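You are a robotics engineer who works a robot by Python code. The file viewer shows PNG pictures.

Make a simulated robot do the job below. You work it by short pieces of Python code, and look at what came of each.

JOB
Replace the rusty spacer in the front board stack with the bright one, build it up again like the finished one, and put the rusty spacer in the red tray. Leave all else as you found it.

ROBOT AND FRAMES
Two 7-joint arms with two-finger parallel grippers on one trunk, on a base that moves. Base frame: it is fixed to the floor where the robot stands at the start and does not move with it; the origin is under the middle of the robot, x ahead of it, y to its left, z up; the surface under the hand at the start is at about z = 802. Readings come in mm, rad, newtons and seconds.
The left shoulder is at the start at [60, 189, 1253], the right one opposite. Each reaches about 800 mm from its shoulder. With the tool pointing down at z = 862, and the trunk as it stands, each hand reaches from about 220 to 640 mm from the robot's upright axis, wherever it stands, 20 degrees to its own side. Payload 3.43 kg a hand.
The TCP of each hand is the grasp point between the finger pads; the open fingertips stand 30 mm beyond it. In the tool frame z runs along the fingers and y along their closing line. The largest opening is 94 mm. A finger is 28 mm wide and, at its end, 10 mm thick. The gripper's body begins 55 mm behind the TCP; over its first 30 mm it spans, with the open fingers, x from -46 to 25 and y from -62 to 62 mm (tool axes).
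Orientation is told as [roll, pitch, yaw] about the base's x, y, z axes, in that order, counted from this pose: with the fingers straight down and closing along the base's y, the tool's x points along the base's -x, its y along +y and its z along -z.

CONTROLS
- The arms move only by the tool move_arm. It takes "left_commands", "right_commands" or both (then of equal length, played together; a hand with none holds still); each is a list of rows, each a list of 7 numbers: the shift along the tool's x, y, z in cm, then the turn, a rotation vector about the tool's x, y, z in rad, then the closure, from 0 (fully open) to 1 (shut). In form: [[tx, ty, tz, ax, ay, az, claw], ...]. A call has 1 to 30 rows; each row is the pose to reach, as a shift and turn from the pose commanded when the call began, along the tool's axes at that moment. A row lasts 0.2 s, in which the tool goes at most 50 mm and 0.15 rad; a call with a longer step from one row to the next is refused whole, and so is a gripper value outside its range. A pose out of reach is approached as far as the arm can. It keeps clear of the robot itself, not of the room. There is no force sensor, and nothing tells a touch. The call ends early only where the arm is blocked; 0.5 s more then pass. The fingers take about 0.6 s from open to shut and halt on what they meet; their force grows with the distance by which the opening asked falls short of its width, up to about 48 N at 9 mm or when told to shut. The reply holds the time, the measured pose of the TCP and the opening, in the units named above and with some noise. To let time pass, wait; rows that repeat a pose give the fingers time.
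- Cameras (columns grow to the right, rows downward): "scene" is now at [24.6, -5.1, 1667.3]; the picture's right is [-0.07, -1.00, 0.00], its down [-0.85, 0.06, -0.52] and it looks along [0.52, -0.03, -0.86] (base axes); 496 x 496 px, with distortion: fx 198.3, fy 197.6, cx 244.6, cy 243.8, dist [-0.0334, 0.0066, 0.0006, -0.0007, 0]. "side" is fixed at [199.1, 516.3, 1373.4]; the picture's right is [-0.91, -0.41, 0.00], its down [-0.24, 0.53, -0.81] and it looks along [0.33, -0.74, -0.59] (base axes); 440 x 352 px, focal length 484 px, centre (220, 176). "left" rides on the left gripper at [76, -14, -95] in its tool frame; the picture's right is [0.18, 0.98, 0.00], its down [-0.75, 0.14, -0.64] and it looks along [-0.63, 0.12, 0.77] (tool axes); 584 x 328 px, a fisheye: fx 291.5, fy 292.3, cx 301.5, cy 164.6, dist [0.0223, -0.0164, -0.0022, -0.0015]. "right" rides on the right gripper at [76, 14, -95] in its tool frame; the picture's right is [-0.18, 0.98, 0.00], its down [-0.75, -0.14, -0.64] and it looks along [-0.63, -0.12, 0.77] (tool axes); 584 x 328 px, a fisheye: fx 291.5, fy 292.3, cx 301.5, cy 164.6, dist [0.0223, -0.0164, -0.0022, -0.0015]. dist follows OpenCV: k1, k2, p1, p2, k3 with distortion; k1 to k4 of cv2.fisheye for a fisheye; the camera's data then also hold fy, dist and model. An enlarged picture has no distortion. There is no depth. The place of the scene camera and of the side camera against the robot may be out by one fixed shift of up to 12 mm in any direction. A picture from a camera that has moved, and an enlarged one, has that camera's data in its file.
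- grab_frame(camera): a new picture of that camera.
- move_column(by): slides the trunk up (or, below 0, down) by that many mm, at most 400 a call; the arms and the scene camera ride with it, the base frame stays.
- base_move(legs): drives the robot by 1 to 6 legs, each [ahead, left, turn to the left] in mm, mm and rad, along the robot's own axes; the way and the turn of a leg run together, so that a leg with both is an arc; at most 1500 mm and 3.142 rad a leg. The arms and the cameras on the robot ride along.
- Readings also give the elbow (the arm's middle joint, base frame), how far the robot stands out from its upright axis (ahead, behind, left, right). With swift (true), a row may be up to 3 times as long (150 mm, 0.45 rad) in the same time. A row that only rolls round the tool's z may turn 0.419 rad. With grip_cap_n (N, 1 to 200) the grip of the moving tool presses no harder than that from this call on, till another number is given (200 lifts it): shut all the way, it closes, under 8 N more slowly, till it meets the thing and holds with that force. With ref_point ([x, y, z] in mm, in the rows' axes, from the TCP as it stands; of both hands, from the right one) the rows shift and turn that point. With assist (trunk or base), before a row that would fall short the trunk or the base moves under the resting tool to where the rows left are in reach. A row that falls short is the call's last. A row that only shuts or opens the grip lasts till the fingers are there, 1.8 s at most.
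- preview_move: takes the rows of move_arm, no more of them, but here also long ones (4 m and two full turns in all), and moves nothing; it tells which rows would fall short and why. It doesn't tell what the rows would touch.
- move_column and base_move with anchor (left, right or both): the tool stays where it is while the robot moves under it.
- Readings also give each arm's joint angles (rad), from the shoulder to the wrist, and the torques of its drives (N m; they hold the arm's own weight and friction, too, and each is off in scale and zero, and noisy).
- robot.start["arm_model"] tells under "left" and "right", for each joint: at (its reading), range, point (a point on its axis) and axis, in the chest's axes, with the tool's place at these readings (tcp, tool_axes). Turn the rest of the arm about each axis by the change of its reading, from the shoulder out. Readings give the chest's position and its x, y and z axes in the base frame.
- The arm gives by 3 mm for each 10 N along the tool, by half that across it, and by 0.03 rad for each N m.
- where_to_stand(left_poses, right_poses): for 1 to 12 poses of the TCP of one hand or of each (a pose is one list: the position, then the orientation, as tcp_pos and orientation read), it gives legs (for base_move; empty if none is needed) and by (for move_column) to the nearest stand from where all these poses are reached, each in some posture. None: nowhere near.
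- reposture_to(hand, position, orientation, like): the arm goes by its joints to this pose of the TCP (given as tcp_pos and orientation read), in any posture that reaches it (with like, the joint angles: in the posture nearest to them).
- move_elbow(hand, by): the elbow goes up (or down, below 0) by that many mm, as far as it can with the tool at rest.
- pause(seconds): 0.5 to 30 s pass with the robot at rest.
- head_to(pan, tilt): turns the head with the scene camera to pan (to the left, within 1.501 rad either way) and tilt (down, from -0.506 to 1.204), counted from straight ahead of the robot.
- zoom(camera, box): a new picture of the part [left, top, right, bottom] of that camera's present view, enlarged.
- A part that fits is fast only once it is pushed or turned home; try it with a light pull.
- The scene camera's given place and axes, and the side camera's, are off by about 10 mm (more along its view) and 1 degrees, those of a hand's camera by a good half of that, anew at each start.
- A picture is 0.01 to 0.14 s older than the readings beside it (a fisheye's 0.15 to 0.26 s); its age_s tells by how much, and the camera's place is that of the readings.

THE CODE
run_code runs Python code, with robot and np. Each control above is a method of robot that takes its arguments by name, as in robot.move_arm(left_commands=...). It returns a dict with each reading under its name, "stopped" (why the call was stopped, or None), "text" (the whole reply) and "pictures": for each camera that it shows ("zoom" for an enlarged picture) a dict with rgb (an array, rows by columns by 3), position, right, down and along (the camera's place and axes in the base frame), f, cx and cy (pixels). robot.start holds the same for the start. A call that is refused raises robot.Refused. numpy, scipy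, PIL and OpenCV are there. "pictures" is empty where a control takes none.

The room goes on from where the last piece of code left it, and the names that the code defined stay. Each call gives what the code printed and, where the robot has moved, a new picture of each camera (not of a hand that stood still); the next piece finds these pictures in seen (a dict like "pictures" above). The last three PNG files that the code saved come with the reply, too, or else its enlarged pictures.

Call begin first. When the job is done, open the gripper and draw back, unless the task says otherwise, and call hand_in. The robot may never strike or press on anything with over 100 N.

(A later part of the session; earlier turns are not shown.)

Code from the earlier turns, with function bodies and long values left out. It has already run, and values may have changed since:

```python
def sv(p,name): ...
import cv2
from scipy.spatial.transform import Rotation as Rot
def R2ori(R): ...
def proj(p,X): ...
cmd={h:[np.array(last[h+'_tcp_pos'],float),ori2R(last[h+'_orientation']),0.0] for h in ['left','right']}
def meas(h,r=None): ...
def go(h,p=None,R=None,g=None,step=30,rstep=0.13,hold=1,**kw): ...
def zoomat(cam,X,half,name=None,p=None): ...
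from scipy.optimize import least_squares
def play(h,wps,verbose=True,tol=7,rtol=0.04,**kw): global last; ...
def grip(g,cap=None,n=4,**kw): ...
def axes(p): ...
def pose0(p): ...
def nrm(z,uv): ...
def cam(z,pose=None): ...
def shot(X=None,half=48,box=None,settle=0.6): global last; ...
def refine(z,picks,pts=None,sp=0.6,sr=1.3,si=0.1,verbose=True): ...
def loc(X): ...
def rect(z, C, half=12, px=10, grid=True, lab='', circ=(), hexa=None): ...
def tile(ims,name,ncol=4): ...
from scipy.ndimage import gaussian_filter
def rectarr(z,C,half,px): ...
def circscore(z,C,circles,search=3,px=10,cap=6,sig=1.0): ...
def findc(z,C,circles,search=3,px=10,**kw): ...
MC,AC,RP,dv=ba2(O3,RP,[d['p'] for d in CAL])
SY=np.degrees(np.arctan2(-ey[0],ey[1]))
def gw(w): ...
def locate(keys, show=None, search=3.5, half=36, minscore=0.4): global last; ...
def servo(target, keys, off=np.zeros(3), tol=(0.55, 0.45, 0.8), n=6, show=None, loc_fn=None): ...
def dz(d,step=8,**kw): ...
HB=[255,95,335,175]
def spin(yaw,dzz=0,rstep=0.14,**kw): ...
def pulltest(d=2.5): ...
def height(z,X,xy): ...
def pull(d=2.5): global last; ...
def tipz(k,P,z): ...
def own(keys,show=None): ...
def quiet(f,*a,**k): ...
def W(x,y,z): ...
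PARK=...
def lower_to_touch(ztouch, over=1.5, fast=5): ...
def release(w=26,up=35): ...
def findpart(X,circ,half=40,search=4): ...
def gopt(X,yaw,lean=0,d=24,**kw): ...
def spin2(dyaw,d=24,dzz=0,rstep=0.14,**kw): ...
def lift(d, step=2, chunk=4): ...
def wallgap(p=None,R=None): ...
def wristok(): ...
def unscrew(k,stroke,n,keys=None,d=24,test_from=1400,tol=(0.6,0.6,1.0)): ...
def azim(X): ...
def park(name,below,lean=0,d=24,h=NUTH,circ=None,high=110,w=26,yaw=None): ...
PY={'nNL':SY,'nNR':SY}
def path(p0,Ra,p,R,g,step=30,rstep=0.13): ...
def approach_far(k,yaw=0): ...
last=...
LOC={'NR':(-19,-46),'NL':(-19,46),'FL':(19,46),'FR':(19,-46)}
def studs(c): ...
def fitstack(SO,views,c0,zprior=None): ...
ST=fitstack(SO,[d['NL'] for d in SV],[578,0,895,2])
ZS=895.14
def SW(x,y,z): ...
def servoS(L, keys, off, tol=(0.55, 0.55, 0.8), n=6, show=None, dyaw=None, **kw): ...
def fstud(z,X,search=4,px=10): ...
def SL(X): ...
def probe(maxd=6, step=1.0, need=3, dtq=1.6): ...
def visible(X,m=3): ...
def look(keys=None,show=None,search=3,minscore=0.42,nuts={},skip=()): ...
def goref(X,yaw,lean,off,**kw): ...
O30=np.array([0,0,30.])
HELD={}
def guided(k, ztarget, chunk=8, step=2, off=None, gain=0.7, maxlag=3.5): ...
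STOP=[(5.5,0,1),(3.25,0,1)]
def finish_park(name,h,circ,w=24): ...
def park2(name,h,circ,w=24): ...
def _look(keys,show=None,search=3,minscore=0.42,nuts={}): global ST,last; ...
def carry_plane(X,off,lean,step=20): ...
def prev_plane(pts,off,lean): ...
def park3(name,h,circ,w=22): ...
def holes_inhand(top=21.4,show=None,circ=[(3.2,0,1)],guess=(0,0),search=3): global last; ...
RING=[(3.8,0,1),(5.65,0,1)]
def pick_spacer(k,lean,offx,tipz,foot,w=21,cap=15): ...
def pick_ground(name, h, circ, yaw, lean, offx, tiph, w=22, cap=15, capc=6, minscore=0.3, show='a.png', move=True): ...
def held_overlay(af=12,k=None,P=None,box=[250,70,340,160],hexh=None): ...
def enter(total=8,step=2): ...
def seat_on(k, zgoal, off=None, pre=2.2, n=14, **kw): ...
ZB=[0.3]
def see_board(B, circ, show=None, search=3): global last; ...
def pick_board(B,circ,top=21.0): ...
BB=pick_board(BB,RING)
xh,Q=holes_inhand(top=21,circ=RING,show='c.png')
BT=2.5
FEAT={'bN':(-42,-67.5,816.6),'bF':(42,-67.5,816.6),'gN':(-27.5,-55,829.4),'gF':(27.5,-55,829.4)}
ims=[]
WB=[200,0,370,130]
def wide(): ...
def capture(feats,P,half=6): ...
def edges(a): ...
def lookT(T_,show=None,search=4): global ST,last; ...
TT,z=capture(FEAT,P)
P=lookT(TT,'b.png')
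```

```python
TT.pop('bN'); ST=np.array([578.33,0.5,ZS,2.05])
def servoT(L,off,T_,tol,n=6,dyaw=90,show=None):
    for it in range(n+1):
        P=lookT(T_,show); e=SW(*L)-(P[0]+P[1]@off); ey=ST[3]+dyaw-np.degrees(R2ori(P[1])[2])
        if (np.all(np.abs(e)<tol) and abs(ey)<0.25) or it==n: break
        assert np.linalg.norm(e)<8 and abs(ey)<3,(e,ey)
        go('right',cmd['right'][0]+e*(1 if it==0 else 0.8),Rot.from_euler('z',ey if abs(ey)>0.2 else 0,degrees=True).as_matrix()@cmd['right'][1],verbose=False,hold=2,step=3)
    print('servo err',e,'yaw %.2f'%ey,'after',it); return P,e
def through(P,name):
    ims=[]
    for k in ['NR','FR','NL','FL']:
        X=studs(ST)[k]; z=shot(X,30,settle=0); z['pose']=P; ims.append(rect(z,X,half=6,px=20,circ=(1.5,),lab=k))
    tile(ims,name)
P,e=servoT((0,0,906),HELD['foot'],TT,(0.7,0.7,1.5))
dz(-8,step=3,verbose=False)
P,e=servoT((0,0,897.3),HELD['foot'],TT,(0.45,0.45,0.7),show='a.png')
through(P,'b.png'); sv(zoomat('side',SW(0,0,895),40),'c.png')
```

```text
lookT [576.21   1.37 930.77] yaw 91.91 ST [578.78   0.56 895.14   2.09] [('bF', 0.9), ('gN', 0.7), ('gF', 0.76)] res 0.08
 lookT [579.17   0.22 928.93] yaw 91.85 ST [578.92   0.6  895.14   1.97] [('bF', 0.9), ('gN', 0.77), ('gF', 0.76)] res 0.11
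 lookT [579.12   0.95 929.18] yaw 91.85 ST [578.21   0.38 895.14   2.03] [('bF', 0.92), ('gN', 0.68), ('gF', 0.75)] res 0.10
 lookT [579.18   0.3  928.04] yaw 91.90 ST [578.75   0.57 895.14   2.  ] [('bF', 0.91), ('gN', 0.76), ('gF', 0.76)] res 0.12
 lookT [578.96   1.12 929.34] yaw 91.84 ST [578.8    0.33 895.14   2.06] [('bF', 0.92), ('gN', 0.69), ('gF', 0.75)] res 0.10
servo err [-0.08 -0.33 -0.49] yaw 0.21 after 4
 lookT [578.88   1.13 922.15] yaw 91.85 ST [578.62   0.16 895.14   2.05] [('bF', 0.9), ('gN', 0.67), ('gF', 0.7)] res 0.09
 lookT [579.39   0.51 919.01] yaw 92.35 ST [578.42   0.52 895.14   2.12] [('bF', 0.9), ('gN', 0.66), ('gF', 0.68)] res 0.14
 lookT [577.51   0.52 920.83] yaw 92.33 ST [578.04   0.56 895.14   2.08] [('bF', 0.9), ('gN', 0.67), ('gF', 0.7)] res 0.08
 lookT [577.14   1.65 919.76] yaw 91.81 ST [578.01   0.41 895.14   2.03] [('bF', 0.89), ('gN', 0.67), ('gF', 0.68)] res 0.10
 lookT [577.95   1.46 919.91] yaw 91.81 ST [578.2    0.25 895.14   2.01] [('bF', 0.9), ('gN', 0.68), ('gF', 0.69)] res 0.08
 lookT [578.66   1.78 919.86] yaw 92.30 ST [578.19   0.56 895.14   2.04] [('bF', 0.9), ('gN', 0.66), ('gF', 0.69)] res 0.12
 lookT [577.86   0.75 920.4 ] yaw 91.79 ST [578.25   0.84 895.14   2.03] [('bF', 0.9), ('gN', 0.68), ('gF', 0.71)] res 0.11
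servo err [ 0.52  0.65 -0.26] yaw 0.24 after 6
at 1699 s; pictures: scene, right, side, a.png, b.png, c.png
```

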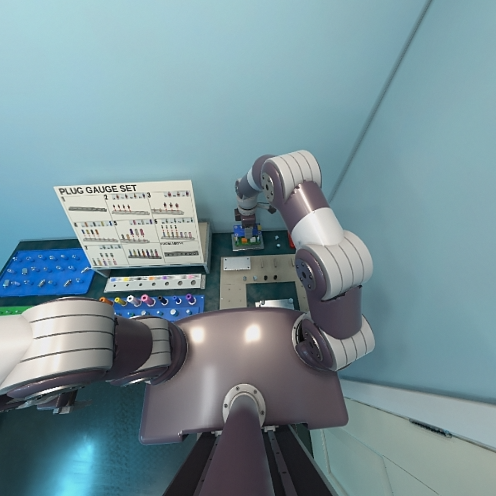

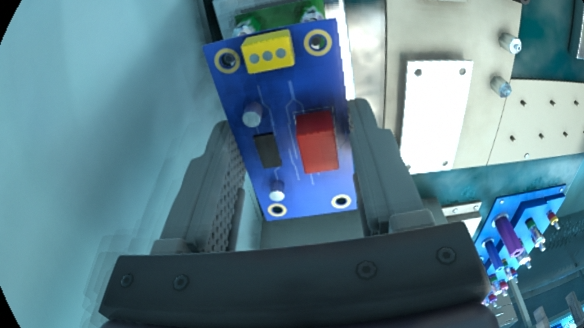

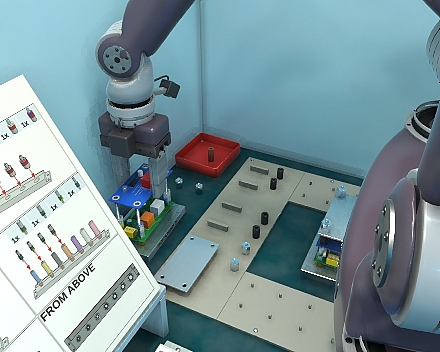

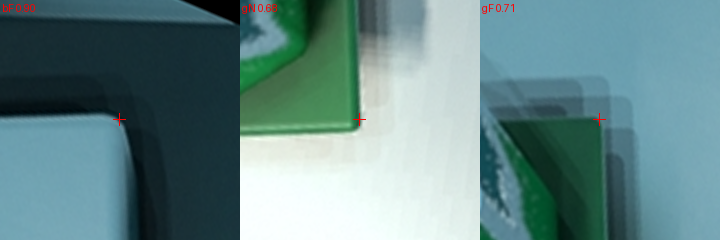

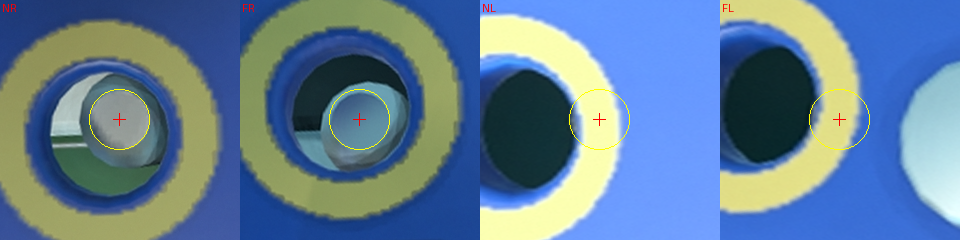

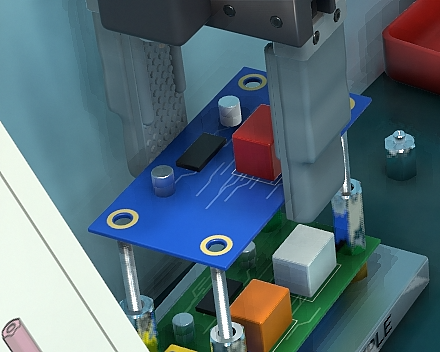

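```python
def seat_on(k,zgoal,off=None,pre=2.2,n=16,lookf=None,yaww=0,**kw):
    off=HELD['foot'] if off is None else off; a,b=LOC[k] if isinstance(k,str) else k; log=[]; zprev=None; stall=0; lags=[]
    for it in range(n):
        P=quiet(lookf or look,**kw); F=P[0]+P[1]@off; e=SW(a,b,zgoal)-F
        lag=P[0][2]-cmd['right'][0][2]-ZB[0]
        log.append((tuple(np.round(SL(F)-[a,b,0],1).tolist()),round(float(lag),1)))
        if F[2]<zgoal+0.5: print(' seat_on',log); return True
        stall=stall+1 if (zprev is not None and zprev-F[2]<0.5 and lag>0.8) else 0; zprev=F[2]
        lat=np.where(np.abs(e[:2])>0.15,np.clip(e[:2]*0.9,-0.9,0.9),0)
        d=-float(np.clip(pre-lag,-1,1.6))
        p,R,g=cmd['right']; p=p+[lat[0],lat[1],d]
        if stall>=2:
            rr=min(0.5+0.25*stall,1.5); c=p+R@off; w=[]
            for t in np.arange(8)*np.pi/4:
                R2=Rot.from_euler('z',yaww*np.sin(2*t+stall),degrees=True).as_matrix()@R; w.append((c+[rr*np.cos(t),rr*np.sin(t),0]-R2@off,R2,g))
            play('right',w+[(p,R,g)]*2,verbose=False); log.append('wiggle')
        else: go('right',p,step=1.2,verbose=False,hold=2)
    print(' seat_on FAILED',log); return False
def setZB():
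    z=shot(box=HB,settle=0.5); ZB[0]=float(np.clip(pose0(z)[0][2]-cmd['right'][0][2],-1.5,1.5))*0.6; print('ZB',ZB)
grip(1.0,cap=32,n=4); setZB()
print(seat_on((0,0),889,pre=1.7,lookf=lambda: lookT(TT),yaww=0.5))
xh2,_=holes_inhand(top=21,circ=RING,show='a.png')
sv(zoomat('side',SW(0,0,890),40),'c.png')
```

```text
right at [579.2  -0.1 919.9] ypr [91.73  0.17  0.11] err [-0.2   0.16 -0.38] rerr [-3.06  1.9  -4.2 ] w 55.1
ZB [-0.2565156743919488]
 seat_on [((0.1, -0.6, 897.5), 0.3), ((1.1, -0.7, 895.7), -0.0), ((0.1, 0.1, 894.9), 0.8), ((-0.4, 0.2, 893.6), 0.3), ((0.2, 0.2, 892.5), 0.6), ((-0.1, 0.3, 891.0), 0.2), ((0.3, -0.1, 889.2), -0.1)]
True
 in hand [ 0.47  0.09 20.37  5.14 -5.   -0.13] res 0.02 [0.94, 0.92, 0.92, 0.95]
at 1710 s; pictures: scene, right, side, a.png, c.png
```

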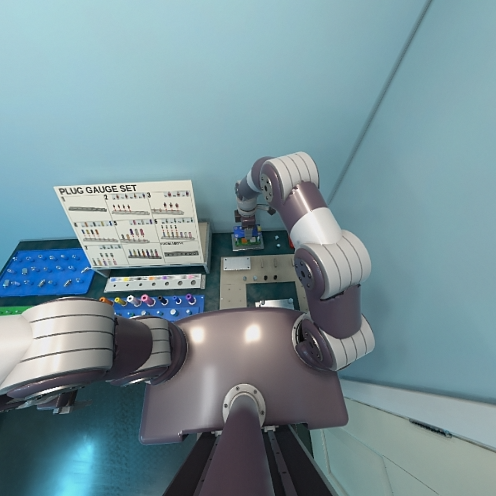

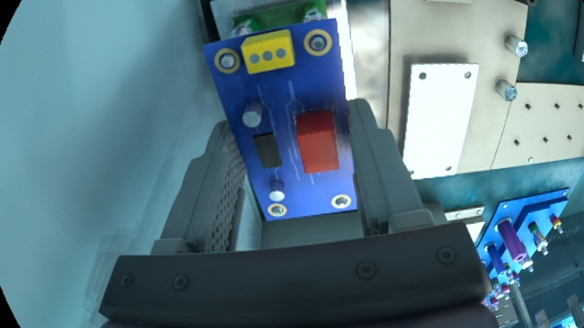

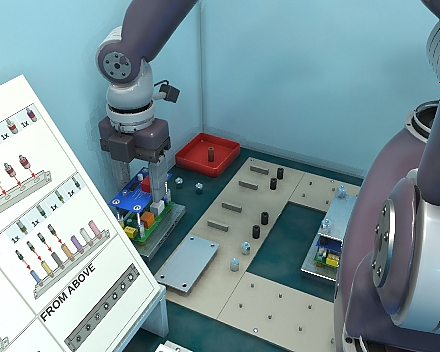

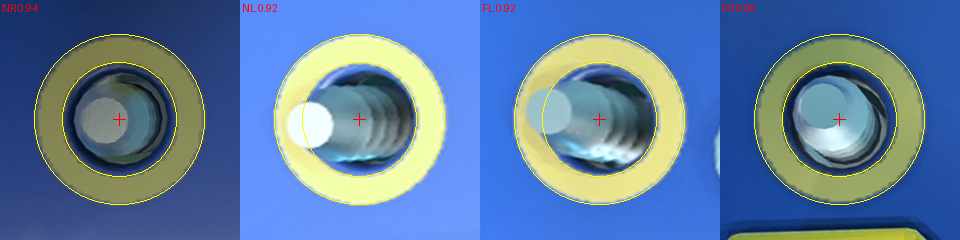

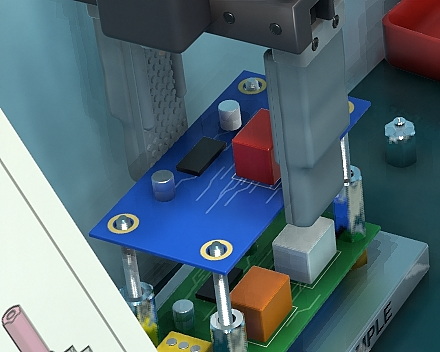

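```python
guided((0,0),862,chunk=7,step=2)
assert probe(9); P=look(); F=SL(P[0]+P[1]@HELD['foot']); print('foot',F)
xh2,_=holes_inhand(top=21,circ=RING)
assert F[2]<860.3
dz(2.2,step=1.5,verbose=False); release(67,up=62)
gopt([540,0,935],ST[3]+45,0,22,verbose=False); gopt([535,0,935],ST[3],0,22,g=0,verbose=False)
P=look(); ims=[]
for k in ['NL','NR','FL','FR']:
    X=SW(*LOC[k],861.4); z=shot(X,36,settle=0); z['pose']=P; ims.append(rect(z,X,lab=k,circ=(3.8,5.65)))
tile(ims,'b.png'); sv(zoomat('side',SW(0,0,860),42),'c.png')
```

```text
guided [(0.1, -0.2, 889.7), (-0.3, -0.3, 883.1), (0.4, -0.4, 874.9), (-0.2, -0.3, 869.0), (-0.3, -0.7, 862.1)] ST [578.42   0.19 895.14   2.12]
 probe True [(884.4, 884.3, -15.88), (883.4, 883.3, -16.26), (882.4, 883.0, -15.19), (881.4, 883.0, -14.61)]
 look [577.89   0.95 882.89] yaw 91.79 ST [577.91   0.41 895.14   1.96] [('NR', 0.48), ('FR', 0.54)] res 0.01
foot [ -0.21  -0.04 860.05]
 in hand [ 0.48  0.08 20.34  3.04 -3.9  -0.06] res 0.01 [0.68, 0.84, 0.81, 0.73]
 look [534.05   0.45 956.78] yaw 2.20 ST [578.01   0.38 895.14   1.97] [('NR', 0.85), ('FR', 0.68), ('NL', 0.78), ('FL', 0.49)] res 0.02
at 1730 s; pictures: scene, right, side, b.png, c.png
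```

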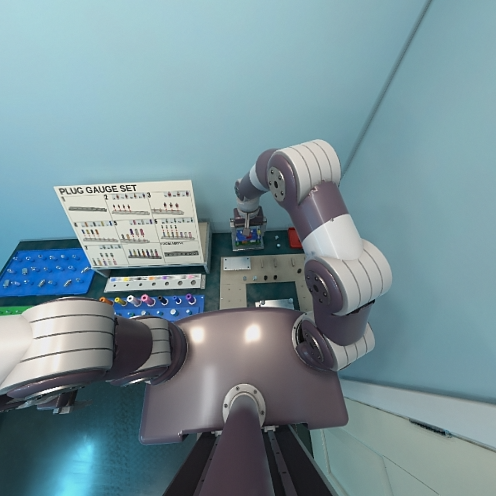

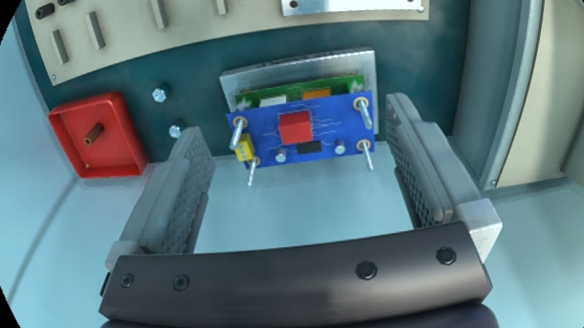

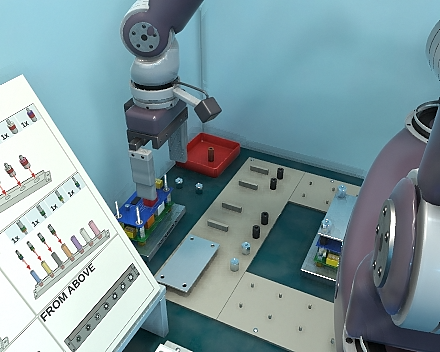

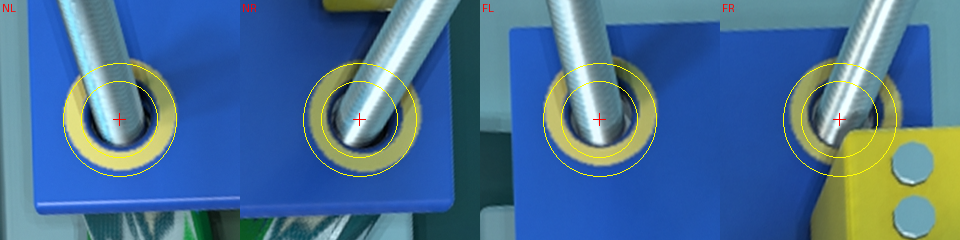

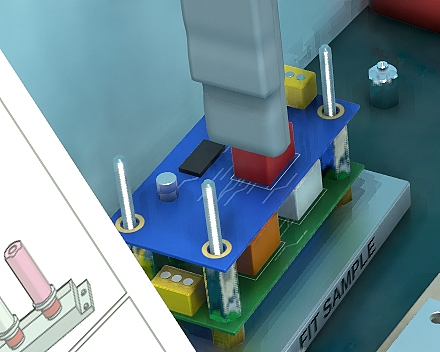

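```python
SPH=20.2
grip(gw(22),n=3,verbose=False)
gopt([530,-80,940],azim([530,-80]),17,30,verbose=False)
carry_plane(PARK['sFR']+[0,0,112],O30,17)
h0,h1=pick_ground('sFR',SPH,STOP,PY['sFR'],17,6,15.8,w=21,capc=1.5,minscore=0.4)
print(last['right_joint angles'])
lift(8,step=2); held_overlay().save('b.png')
```

```text
carried [0.356, -0.028, 0.737, 2.232, -0.04, -0.098, 0.04]
 at [ 415.73 -235.06  804.3 ] err [-0.47  0.04 -0.5 ] 1
 at [ 416.43 -236.24  804.3 ] err [-0.51  0.03 -0.11] 3
right at [ 414.8 -236.1  848.7] ypr [-19.88 -17.13   0.06] err [ 0.02 -1.99 -0.47] rerr [ 0.12 -2.48 -0.59] w 11.6
foot in hand [10.86  0.   43.32]
[0.351, 0.281, 0.93, 1.993, -0.007, -0.36, 0.003]
at 1755 s; pictures: scene, right, side, a.png, b.png
```

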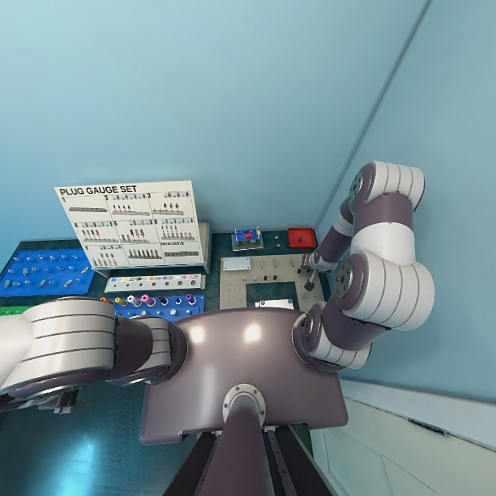

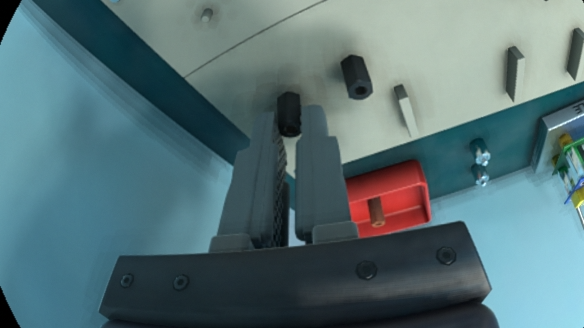

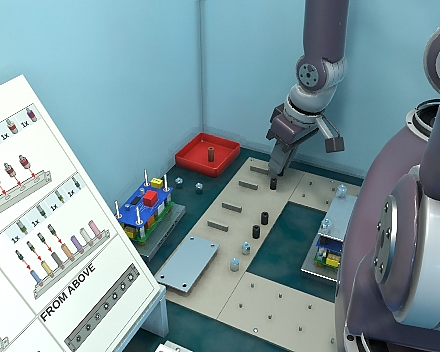

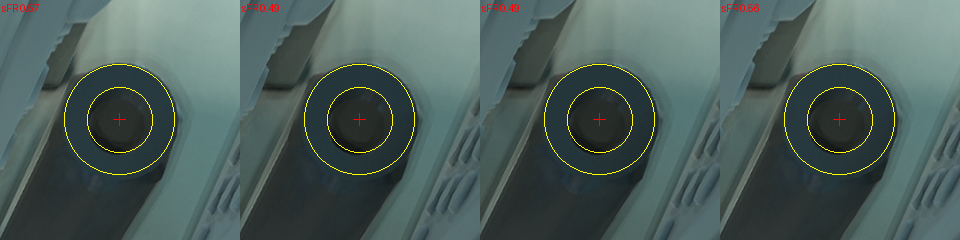

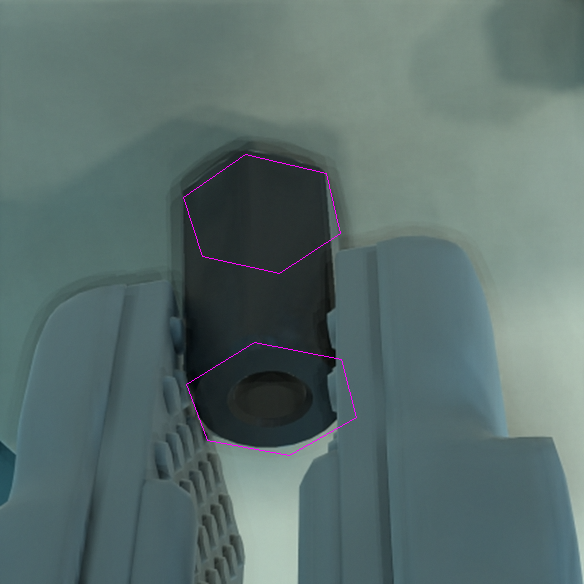

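```python
def hover_stud(k,zs=(925,906,897.3),**kw):
    a,b=LOC[k]; off=HELD['foot']; lean=HELD['lean']
    goref(SW(a-4,b,zs[0]),ST[3],lean,off,step=20,verbose=False); goref(SW(a,b,zs[1]+1),ST[3],lean,off,step=6,verbose=False)
    P,e=quiet(servoS,(a,b,zs[1]),None,off,tol=(0.8,0.8,1.5),**kw); print(e,ST)
    im=held_overlay(k=k,P=P,af=HELD.get('af',12),hexh=HELD.get('hexh'))
    dz(zs[2]-zs[1]+0.5,step=3,verbose=False)
    P,e=quiet(servoS,(a,b,zs[2]),None,off,tol=(0.55,0.55,0.9),n=5,**kw); print(e,last['right_joint angles'][4:6],wallgap()); setZB()
    return im
def insert_spacer(k,w=19):
    im=hover_stud(k); im.save('a.png')
    assert seat_on(k,888,pre=1.9)
    guided(k,865,chunk=6,step=2)
    assert probe(9); P=look(); F=SL(P[0]+P[1]@HELD['foot']); print('foot',F); held_overlay(P=P).save('b.png')
    assert F[2]<863.5
    dz(2.2,step=1.5,verbose=False); release(w,up=42)
    sv(zoomat('side',SW(0,0,870),42),'c.png')
dz(95,step=20,verbose=False)
carry_plane(SW(5,-46,930),HELD['foot'],17)
insert_spacer('FR')
```

```text
carried [-0.209, 0.358, 0.489, 1.674, 0.002, 0.325, -0.003]
[-0.59 -0.16  1.24] [578.43  -0.28 895.14   1.93]
[-0.43 -0.17 -0.57] [-0.195, 0.302] 8.3
ZB [-0.28151399620790013]
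 seat_on [((0.4, 0.1, 897.9), 0.5), ((-0.1, 0.2, 896.2), 0.3), ((-0.3, -1.0, 895.0), 0.6), ((0.5, 0.3, 894.2), 1.2), ((0.7, 0.3, 894.0), 1.7), ((1.0, -0.0, 892.8), 0.7), ((1.0, 0.0, 892.8), 1.9), ((1.0, 0.1, 892.0), 1.1), ((0.9, 0.1, 891.5), 1.4), ((0.1, 0.0, 891.0), 1.4), ((-0.4, -0.1, 890.5), 1.4), ((-0.4, -0.1, 890.2), 1.6), 'wiggle', ((-0.3, 0.0, 889.4), 1.2), ((-0.2, 0.1, 888.6), 1.1), ((-0.2, 0.1, 888.4), 1.7)]
 guided [(-0.2, 0.0, 888.3), (0.3, 0.2, 882.1), (0.6, 0.1, 878.0), (1.0, 0.1, 870.6), (1.0, 0.1, 865.7)] ST [577.75  -0.42 895.14   1.9 ]
 probe True [(907.9, 910.0, -9.53), (906.9, 909.1, -8.91), (905.9, 908.6, -8.49), (904.9, 906.6, -9.57), (903.9, 906.4, -10.02), (902.9, 906.4, -8.31)]
 look [596.62 -45.15 906.45] yaw 2.13 ST [577.79   0.16 895.14   1.87] [('NR', 0.46), ('FR', 0.46), ('NL', 0.81)] res 0.04
foot [ 20.05 -45.96 861.88]
at 1806 s; pictures: scene, right, side, a.png, b.png, c.png
```

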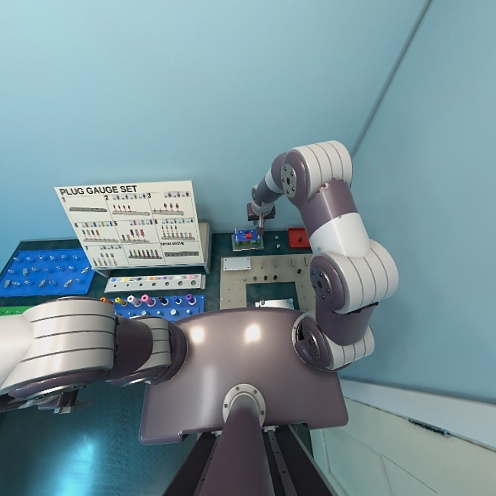

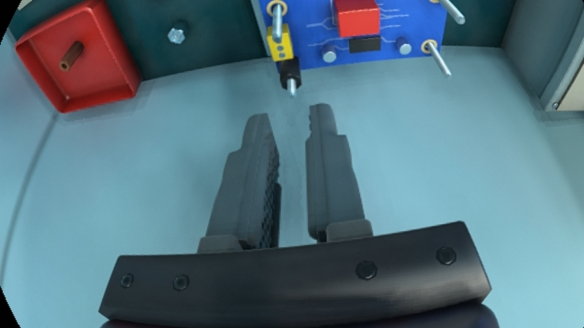

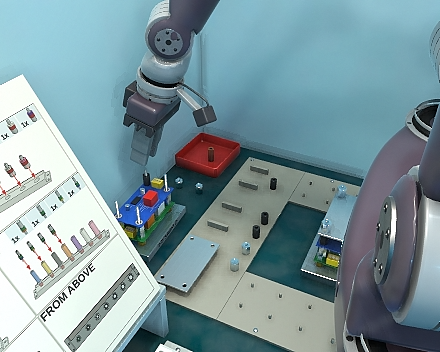

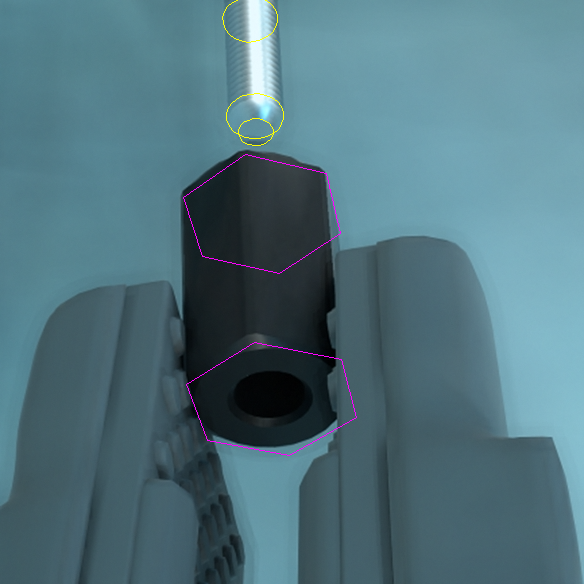

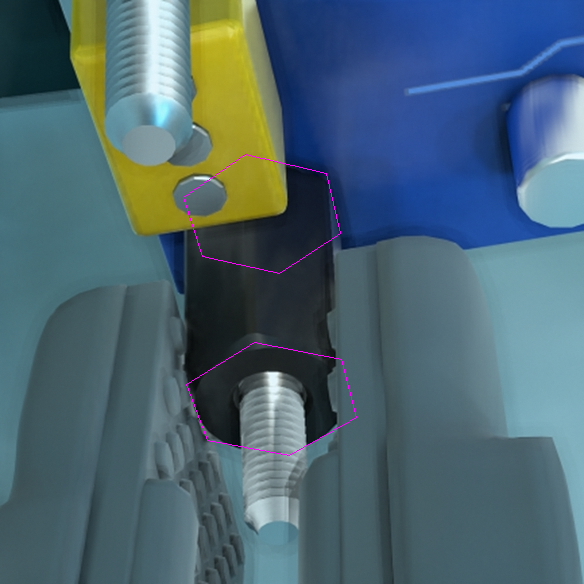

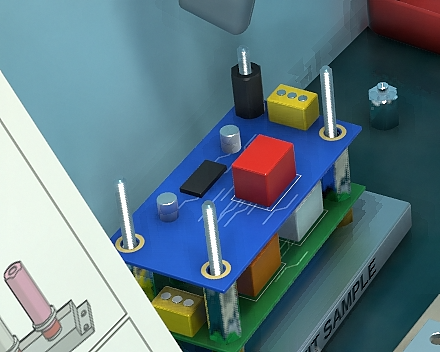

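```python
grip(gw(22),n=3,verbose=False)
gopt(SW(5,-46,930),azim(SW(5,-46,930)),15,30,verbose=False)
carry_plane(PARK['sFL']+[0,0,112],O30,15)
h0,h1=pick_ground('sFL',SPH,STOP,PY['sFL'],15,3,15.2,w=21,capc=1.5,minscore=0.4)
HELD['foot'][0]+=0.4
lift(8,step=2); dz(95,step=20,verbose=False)
carry_plane(SW(5,46,930),HELD['foot'],15)
insert_spacer('FL',w=20)
```

```text
carried [0.227, -0.108, 0.819, 2.18, 0.026, -0.012, -0.031]
 at [ 417.44 -197.9   804.3 ] err [ 0.11 -0.8  -0.22] 1
 at [ 418.45 -198.67  804.3 ] err [-0.13 -0.04 -0.06] 1
right at [ 413.4 -198.2  847.8] ypr [-13.06 -15.01  -0.17] err [-0.38 -0.26 -0.89] rerr [-2.87  0.45 -5.45] w 11.4
foot in hand [ 6.96  0.   43.94]
 carried [-0.401, 0.698, -0.058, 1.88, -0.003, 0.358, 0.009]
[ 0.48  0.29 -0.14] [577.95  -0.3  895.14   1.83]
[-0.45  0.05  0.53] [-0.283, 0.372] 15.7
ZB [-0.8999999999999999]
 seat_on FAILED [((0.5, -0.1, 896.8), 0.3), ((-0.1, -0.1, 896.1), 1.2), ((-0.5, -0.1, 895.3), 1.1), ((-0.5, -0.1, 895.3), 1.9), ((-0.5, -0.1, 895.3), 1.9), 'wiggle', ((-0.7, 0.5, 894.1), 0.7), ((1.1, 0.3, 893.2), 1.1), ((0.8, -0.1, 893.6), 2.2), ((0.7, -0.1, 893.7), 2.1), 'wiggle', ((-2.3, -1.1, 894.0), 2.2), 'wiggle', ((0.4, 0.8, 893.6), 1.5), 'wiggle', ((-1.0, -0.5, 894.1), 2.4), 'wiggle', ((-0.5, 0.0, 894.0), 1.9), 'wiggle', ((1.4, -0.0, 892.5), 0.4), ((1.4, -0.0, 892.3), 1.7), ((1.3, -0.0, 892.4), 2.0), 'wiggle']
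Traceback (most recent call last):
  File "code107", line 9, in <module>
    insert_spacer('FL',w=20)
    ~~~~~~~~~~~~~^^^^^^^^^^^
  File "code106", line 12, in insert_spacer
    assert seat_on(k,888,pre=1.9)
           ~~~~~~~^^^^^^^^^^^^^^^
AssertionError
at 1874 s; pictures: scene, right, side, a.png
```

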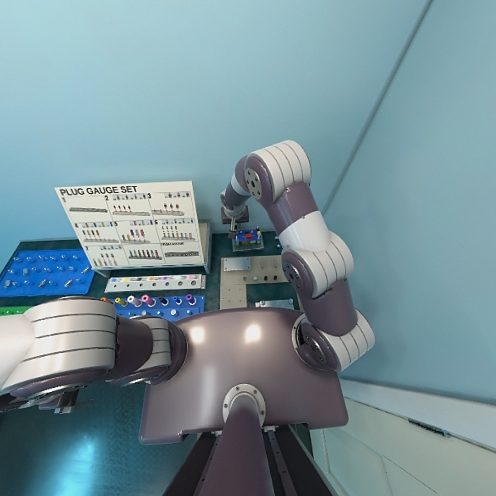

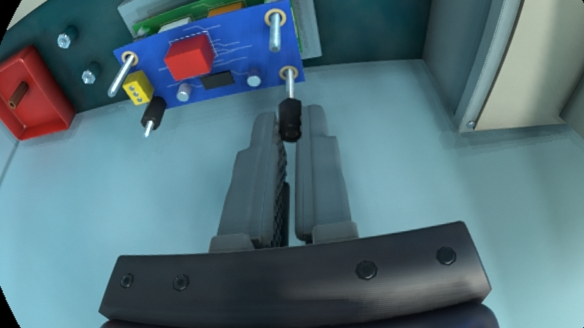

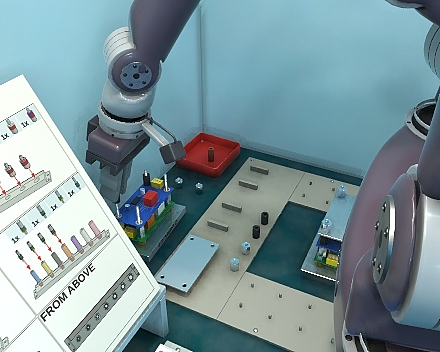

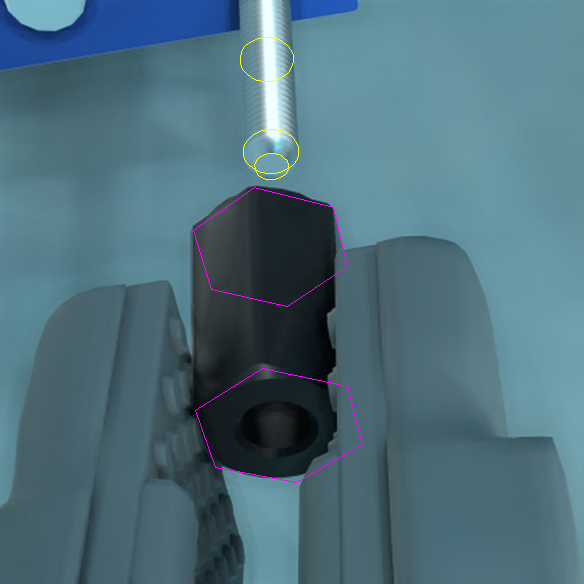

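```python
P=look(); print(SL(P[0]+P[1]@HELD['foot']),cmd['right'][0],last['right_joint torques'])
held_overlay(k='FL',P=P).save('a.png'); sv(zoomat('side',SW(19,46,895),18),'c.png')
```

```text
look [591.53  46.58 936.6 ] yaw 1.95 ST [577.91   0.05 895.14   1.83] [('NR', 0.79), ('FR', 0.72), ('NL', 0.66)] res 0.02
[ 19.62  46.02 892.28] [589.62  46.77 935.71] [-2.09, -13.64, -5.5, -1.24, 0.01, 0.67, 0.02]
at 1875 s; pictures: scene, side, a.png, c.png
```

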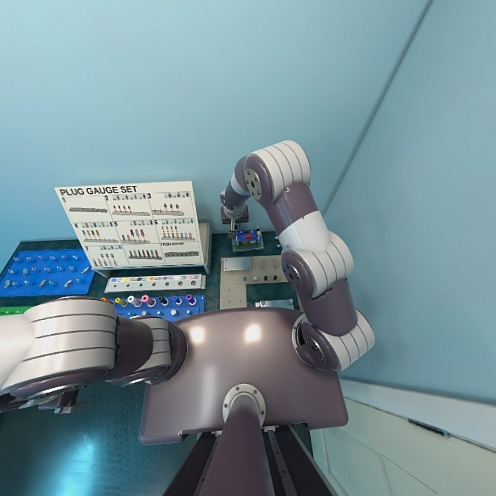

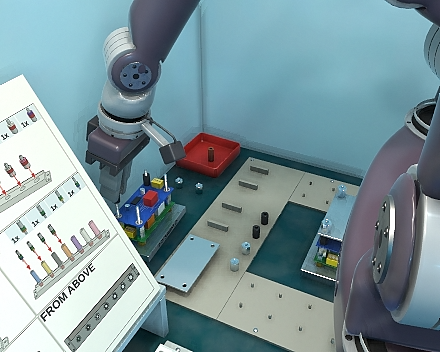

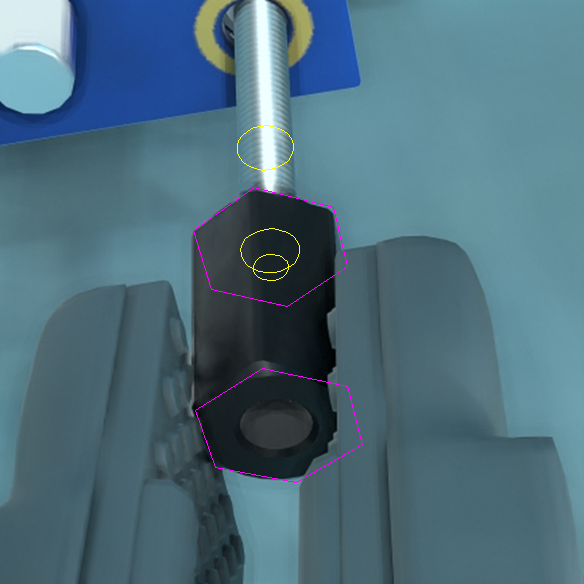

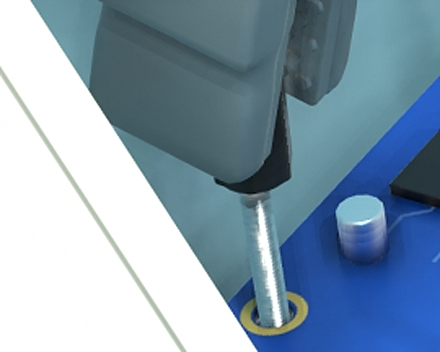

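```python
def setZB(): ZB[0]=0.5
setZB()
ok=seat_on('FL',888,pre=2.4,n=10)
P=look(); held_overlay(k='FL',P=P).save('a.png')
if ok:
    guided('FL',865,chunk=6,step=2,maxlag=4.2)
    assert probe(9); P=look(); F=SL(P[0]+P[1]@HELD['foot']); print('foot',F); held_overlay(P=P).save('b.png')
    assert F[2]<863.5
    dz(2.2,step=1.5,verbose=False); release(20,up=42)
    sv(zoomat('side',SW(0,0,870),42),'c.png')
```

```text
seat_on [((0.6, 0.1, 892.2), 0.3), ((0.6, -0.0, 891.5), 1.2), ((0.4, 0.2, 889.9), 0.8), ((0.4, 0.2, 889.2), 1.7), ((0.0, 0.1, 888.1), 1.3)]
 look [590.64  46.28 932.17] yaw 2.00 ST [577.95  -0.25 895.14   1.98] [('NR', 0.76), ('FR', 0.62), ('NL', 0.62)] res 0.06
 guided [(-0.0, 0.1, 887.7), (0.5, 0.1, 883.1), (0.8, 0.1, 878.4), (1.3, 0.1, 870.0), (0.6, -0.6, 864.2)] ST [575.96   0.11 895.14   1.  ]
PROBLEM None [6.01 0.01 3.78] [ 0.   -0.02  0.  ]
t: 1894.4
left_tcp_pos: [101.2, 479.1, 918.7]
left_orientation: [0.004, -0.003, 1.569]
left_gripper_width: 94.1
left_joint angles: [1.777, 0.075, 0.764, 2.089, -0.003, 0.211, -0.204]
left_joint torques: [-0.01, -6.56, -8.85, -1.82, 0.18, -0.06, -0.02]
left_elbow: [115.9, 393.0, 1380.8]
right_tcp_pos: [592.0, 46.4, 904.4]
right_orientation: [0.001, -0.28, 0.033]
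right_gripper_width: 11.4
right_joint angles: [-0.443, 0.843, 0.04, 1.752, -0.415, 0.269, 0.798]
right_joint torques: [-3.46, -7.9, 0.51, 4.29, 0.51, 1.95, -0.03]
right_elbow: [385.3, -24.8, 1323.7]
right joints allow a turn about the tool's z of: [2.269, -3.665]
trunk travel left (down, up): [-715.0, 275.0]
robot x, y, heading: [91.3, 50.0, -0.001]
stands out: [530.0, 257.0, 475.0, 275.0]
chest position: [90.8, 51.7, 1142.7]
chest axes: [[1.0, -0.0008, -0.0018], [0.0008, 1.0, -0.0013], [0.0018, 0.0013, 1.0]]
head pan, tilt: [-0.066, 1.025]
Traceback (most recent call last):
  File "code78", line 10, in probe
    dz(-step,step=2,verbose=False,hold=2); z1=last['right_tcp_pos'][2]; tq.append(last['right_joint torques'][1]); zs.append(z1)
    ~~^^^^^^^^^^^^^^^^^^^^^^^^^^^^^^^^^^^
  File "code36", line 11, in dz
    def dz(d,step=8,**kw): return go('right',cmd['right'][0]+[0,0,d],step=step,**kw)
                                  ~~^^^^^^^^^^^^^^^^^^^^^^^^^^^^^^^^^^^^^^^^^^^^^^^^
  File "code5", line 35, in go
    return play(h,w,**kw)
  File "code21", line 15, in play
    raise RuntimeError('stopped')
RuntimeError: stopped
at 1894 s; pictures: scene, right, side, a.png
```

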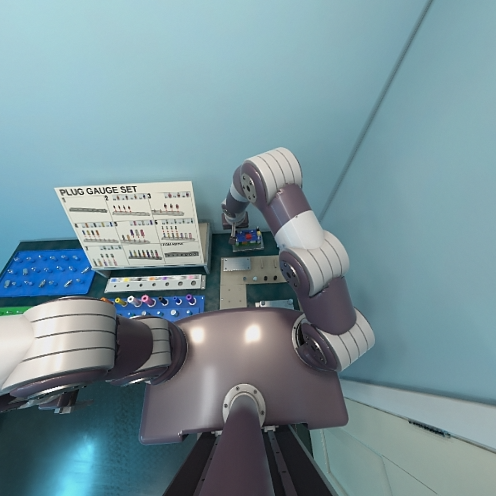

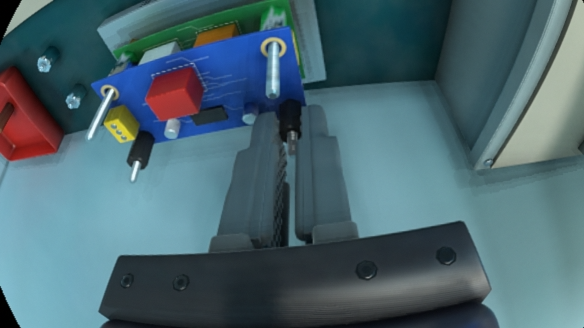

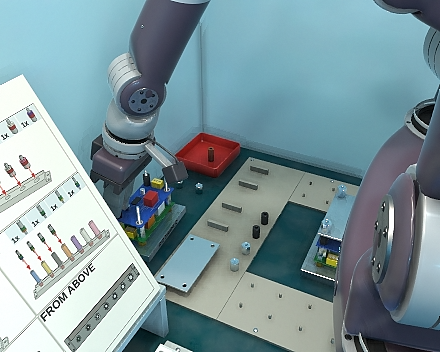

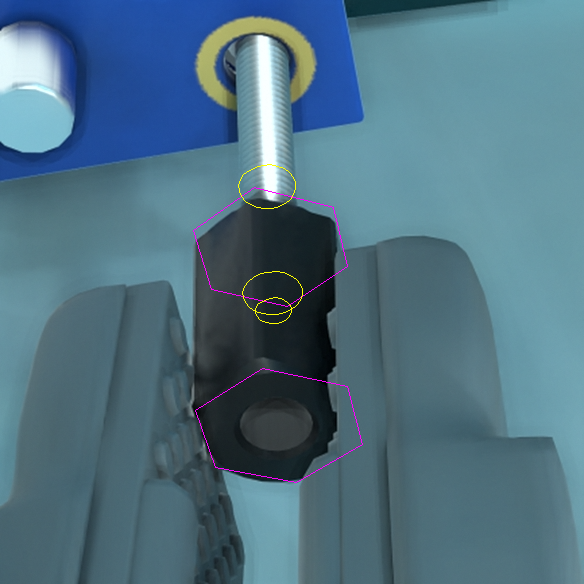

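```python
p,R=meas('right'); go('right',p+[-1.0,0,-1.0],step=1.5,hold=2); print(last['right_joint torques'])
P=look(); print(SL(P[0]+P[1]@HELD['foot'])); held_overlay(k='FL',P=P).save('a.png')
sv(zoomat('side',SW(10,20,870),35),'c.png')
```

```text
right at [591.5  47.1 904.1] ypr [  1.89 -15.24  -0.06] err [0.5 0.7 0.7] rerr [-0.83 -4.23  0.14] w 11.4
[-1.44, -12.08, -4.41, -0.4, -0.05, 0.58, -0.02]
 look [590.63  46.58 905.01] yaw 1.87 ST [576.58   0.07 895.14   2.14] [('NR', 0.75), ('FR', 0.55), ('NL', 0.49)] res 0.04
[ 20.17  45.91 860.68]
at 1897 s; pictures: scene, side, a.png, c.png
```

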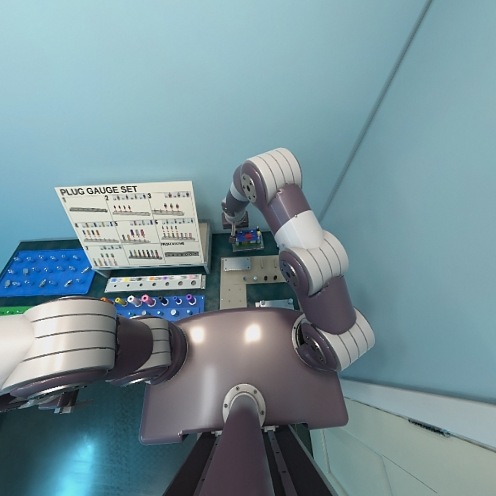

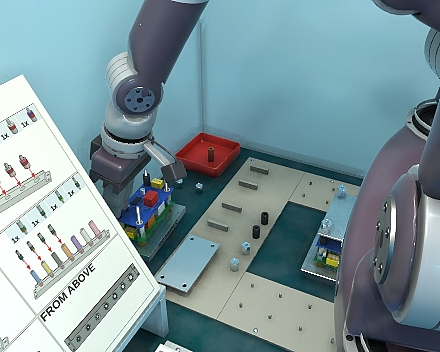

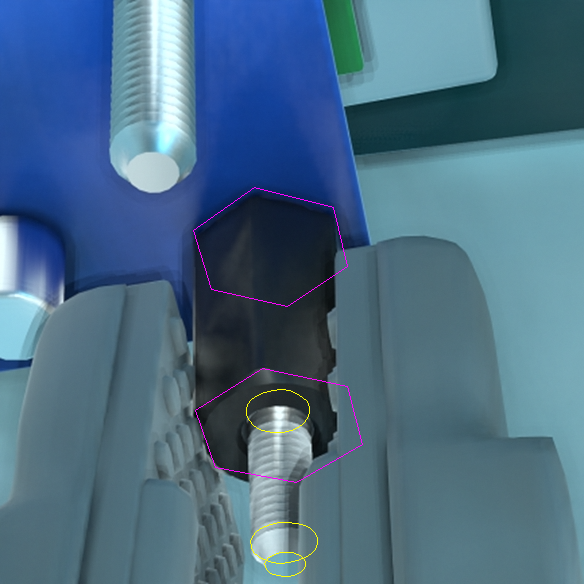

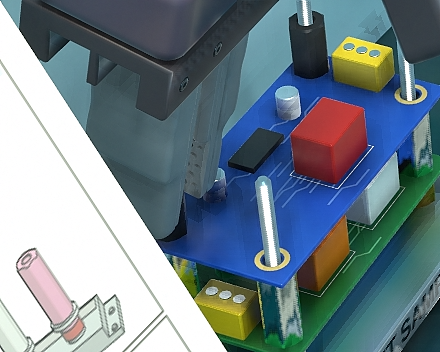

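```python
dz(0.8,step=1,verbose=False); release(20,up=45)
def clampxy(p,P,lim=1.5):
    p=p.copy(); p[:2]=P[0][:2]+np.clip(p[:2]-P[0][:2],-lim,lim); return p
def guided(k,ztarget,chunk=8,step=2,off=None,gain=0.6,maxlag=3.8,**kw):
    off=HELD['foot'] if off is None else off; a,b=LOC[k] if isinstance(k,str) else k; log=[]
    for it in range(20):
        P=quiet(look,**kw); F=P[0]+P[1]@off; e=SW(a,b,ztarget)-F; log.append(tuple(np.round(SL(F)-[a,b,0],1).tolist()))
        if abs(e[2])<1.0: break
        d=np.clip(e[2],-chunk,chunk); lat=np.where(np.abs(e[:2])>0.4,np.clip(e[:2]*gain,-0.7,0.7),0)
        go('right',clampxy(cmd['right'][0]+[lat[0],lat[1],d],P),step=step,verbose=False,hold=1)
        lag=abs(cmd['right'][0][2]-last['right_tcp_pos'][2])
        if lag>maxlag: print(log); dz(-np.sign(d)*(lag-1),step=2,verbose=False); raise RuntimeError(f'stuck, lag {lag}')
    print(' guided',log,'ST',ST)
def seat_on(k,zgoal,off=None,pre=2.4,n=18,lookf=None,yaww=0,**kw):
    off=HELD['foot'] if off is None else off; a,b=LOC[k] if isinstance(k,str) else k; log=[]; zprev=None; stall=0
    for it in range(n):
        P=quiet(lookf or look,**kw); F=P[0]+P[1]@off; e=SW(a,b,zgoal)-F
        lag=P[0][2]-cmd['right'][0][2]-ZB[0]
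        log.append((tuple(np.round(SL(F)-[a,b,0],1).tolist()),round(float(lag),1)))
        if F[2]<zgoal+0.5: print(' seat_on',log); return True
        stall=stall+1 if (zprev is not None and zprev-F[2]<0.5 and lag>1.2) else 0; zprev=F[2]
        lat=np.where(np.abs(e[:2])>0.25,np.clip(e[:2]*0.8,-0.8,0.8),0)
        d=-float(np.clip(pre-lag,-1,1.6))
        p,R,g=cmd['right']; p=clampxy(p+[lat[0],lat[1],d],P,2.0)
        if stall>=2:
            rr=min(0.5+0.2*stall,1.2); c=p+R@off; w=[]
            for t in np.arange(8)*np.pi/4:
                R2=Rot.from_euler('z',yaww*np.sin(2*t+stall),degrees=True).as_matrix()@R; w.append((c+[rr*np.cos(t),rr*np.sin(t),0]-R2@off,R2,g))
            play('right',w+[(p,R,g)]*2,verbose=False); log.append('wiggle')
        else: go('right',p,step=1.2,verbose=False,hold=2)
    print(' seat_on FAILED',log); return False
def insert_spacer(k,w=19):
    im=hover_stud(k); im.save('a.png')
    assert seat_on(k,888)
    guided(k,865,chunk=6,step=2)
    assert probe(9); P=look(); F=SL(P[0]+P[1]@HELD['foot']); print('foot',F); held_overlay(P=P).save('b.png')
    assert F[2]<863.5
    dz(2.2,step=1.5,verbose=False); release(w,up=45)
    sv(zoomat('side',SW(0,0,870),42),'c.png')
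gopt([545,10,935],ST[3],0,30,verbose=False); P=look(); print(last['right_joint angles'],last['chest position'])
gopt(PARK['sNR']+[0,0,120],SY,0,30,verbose=False); print(last['right_joint angles'])
h0,h1=pick_ground('sNR',SPH,STOP,PY['sNR'],0,-7.5,9.5,w=21,cap=25,capc=1.5,minscore=0.4)
HELD['foot'][0]+=0.3
lift(8,step=2); held_overlay().save('b.png')
```

```text
look [543.3    9.47 964.93] yaw 2.00 ST [577.41   0.09 895.14   2.2 ] [('NR', 0.78), ('NL', 0.81)] res 0.02
[-0.356, 0.703, -0.023, 1.813, 0.005, 0.646, 0.318] [89.7, 52.4, 1142.0]
[-0.161, 0.323, 0.187, 2.416, -0.007, 0.213, 0.204]
 at [398.28 -96.1  804.3 ] err [ 0.32 -0.26 -0.34] 0
 at [397.13 -96.9  804.3 ] err [-0.    0.16  0.57] 2
right at [389.7 -96.6 843.3] ypr [-2.01 -0.11 -0.06] err [-2.08 -0.34 -0.63] rerr [-1.07 -1.96 -0.94] w 11.4
foot in hand [-7.45  0.   38.96]
at 1919 s; pictures: scene, right, side, a.png, b.png
```

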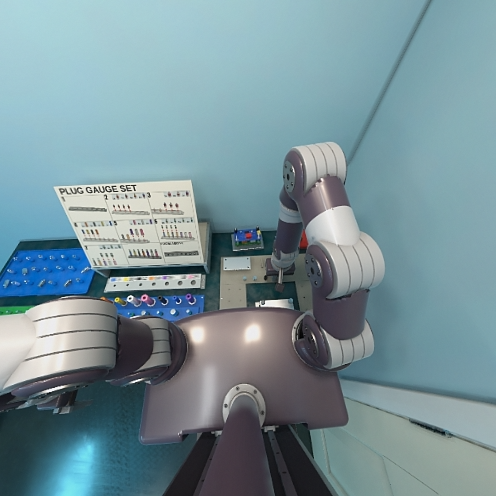

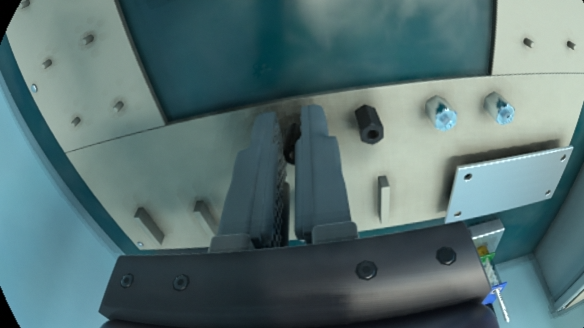

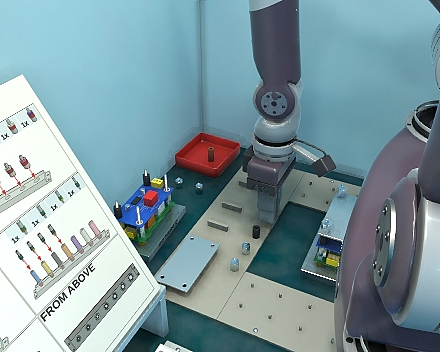

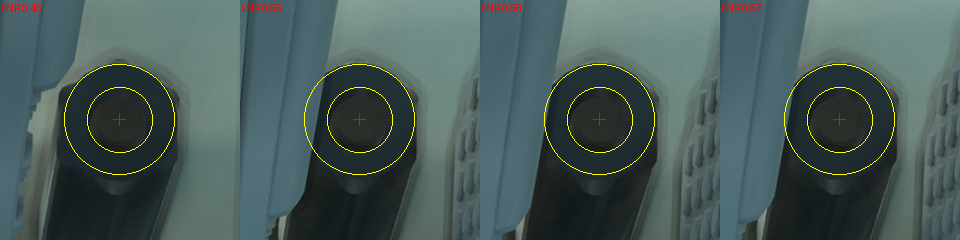

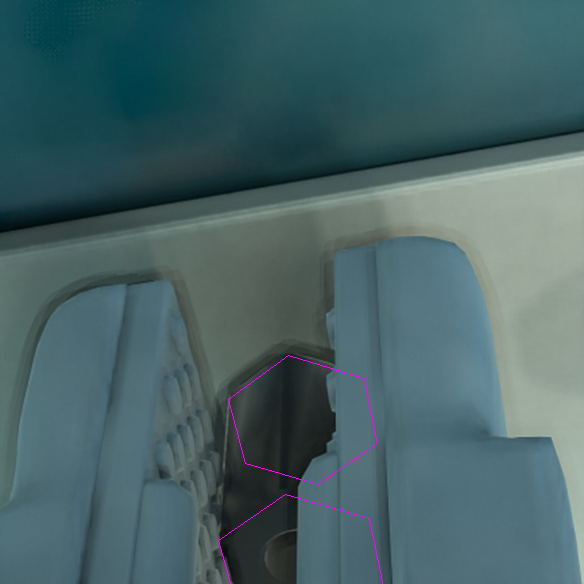

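```python
dz(100,step=20,verbose=False)
insert_spacer('NR',w=20)
```

```text
[ 0.46 -0.29 -0.57] [577.21  -0.33 895.14   2.27]
[ 0.27 -0.03  0.59] [0.002, 0.576] 33.9
 seat_on [((-0.2, 0.0, 896.7), -0.1), ((-0.0, -0.0, 894.3), -0.9), ((0.5, -0.2, 892.8), -0.8), ((0.6, 0.3, 890.5), -1.5), ((0.4, 0.1, 889.6), -0.8), ((0.3, 0.1, 888.5), -0.3), ((0.7, 0.3, 885.8), -1.4)]
 guided [(0.6, 0.3, 885.9), (0.2, -0.1, 881.9), (0.7, 0.3, 875.5), (0.6, 0.2, 869.8), (0.5, -0.1, 865.9)] ST [577.35   0.35 895.14   2.07]
 probe True [(902.8, 904.9, -12.51), (901.8, 903.0, -12.34), (900.8, 902.5, -12.34), (899.8, 900.7, -12.37), (898.8, 900.3, -11.6), (897.8, 900.3, -11.16), (896.8, 900.3, -10.08)]
 look [553.25 -46.57 900.34] yaw 2.29 ST [577.27   0.37 895.14   2.13] [('NL', 0.77), ('FL', 0.44)] res 0.00
foot [-18.27 -45.86 861.43]
at 1958 s; pictures: scene, right, side, a.png, b.png, c.png
```

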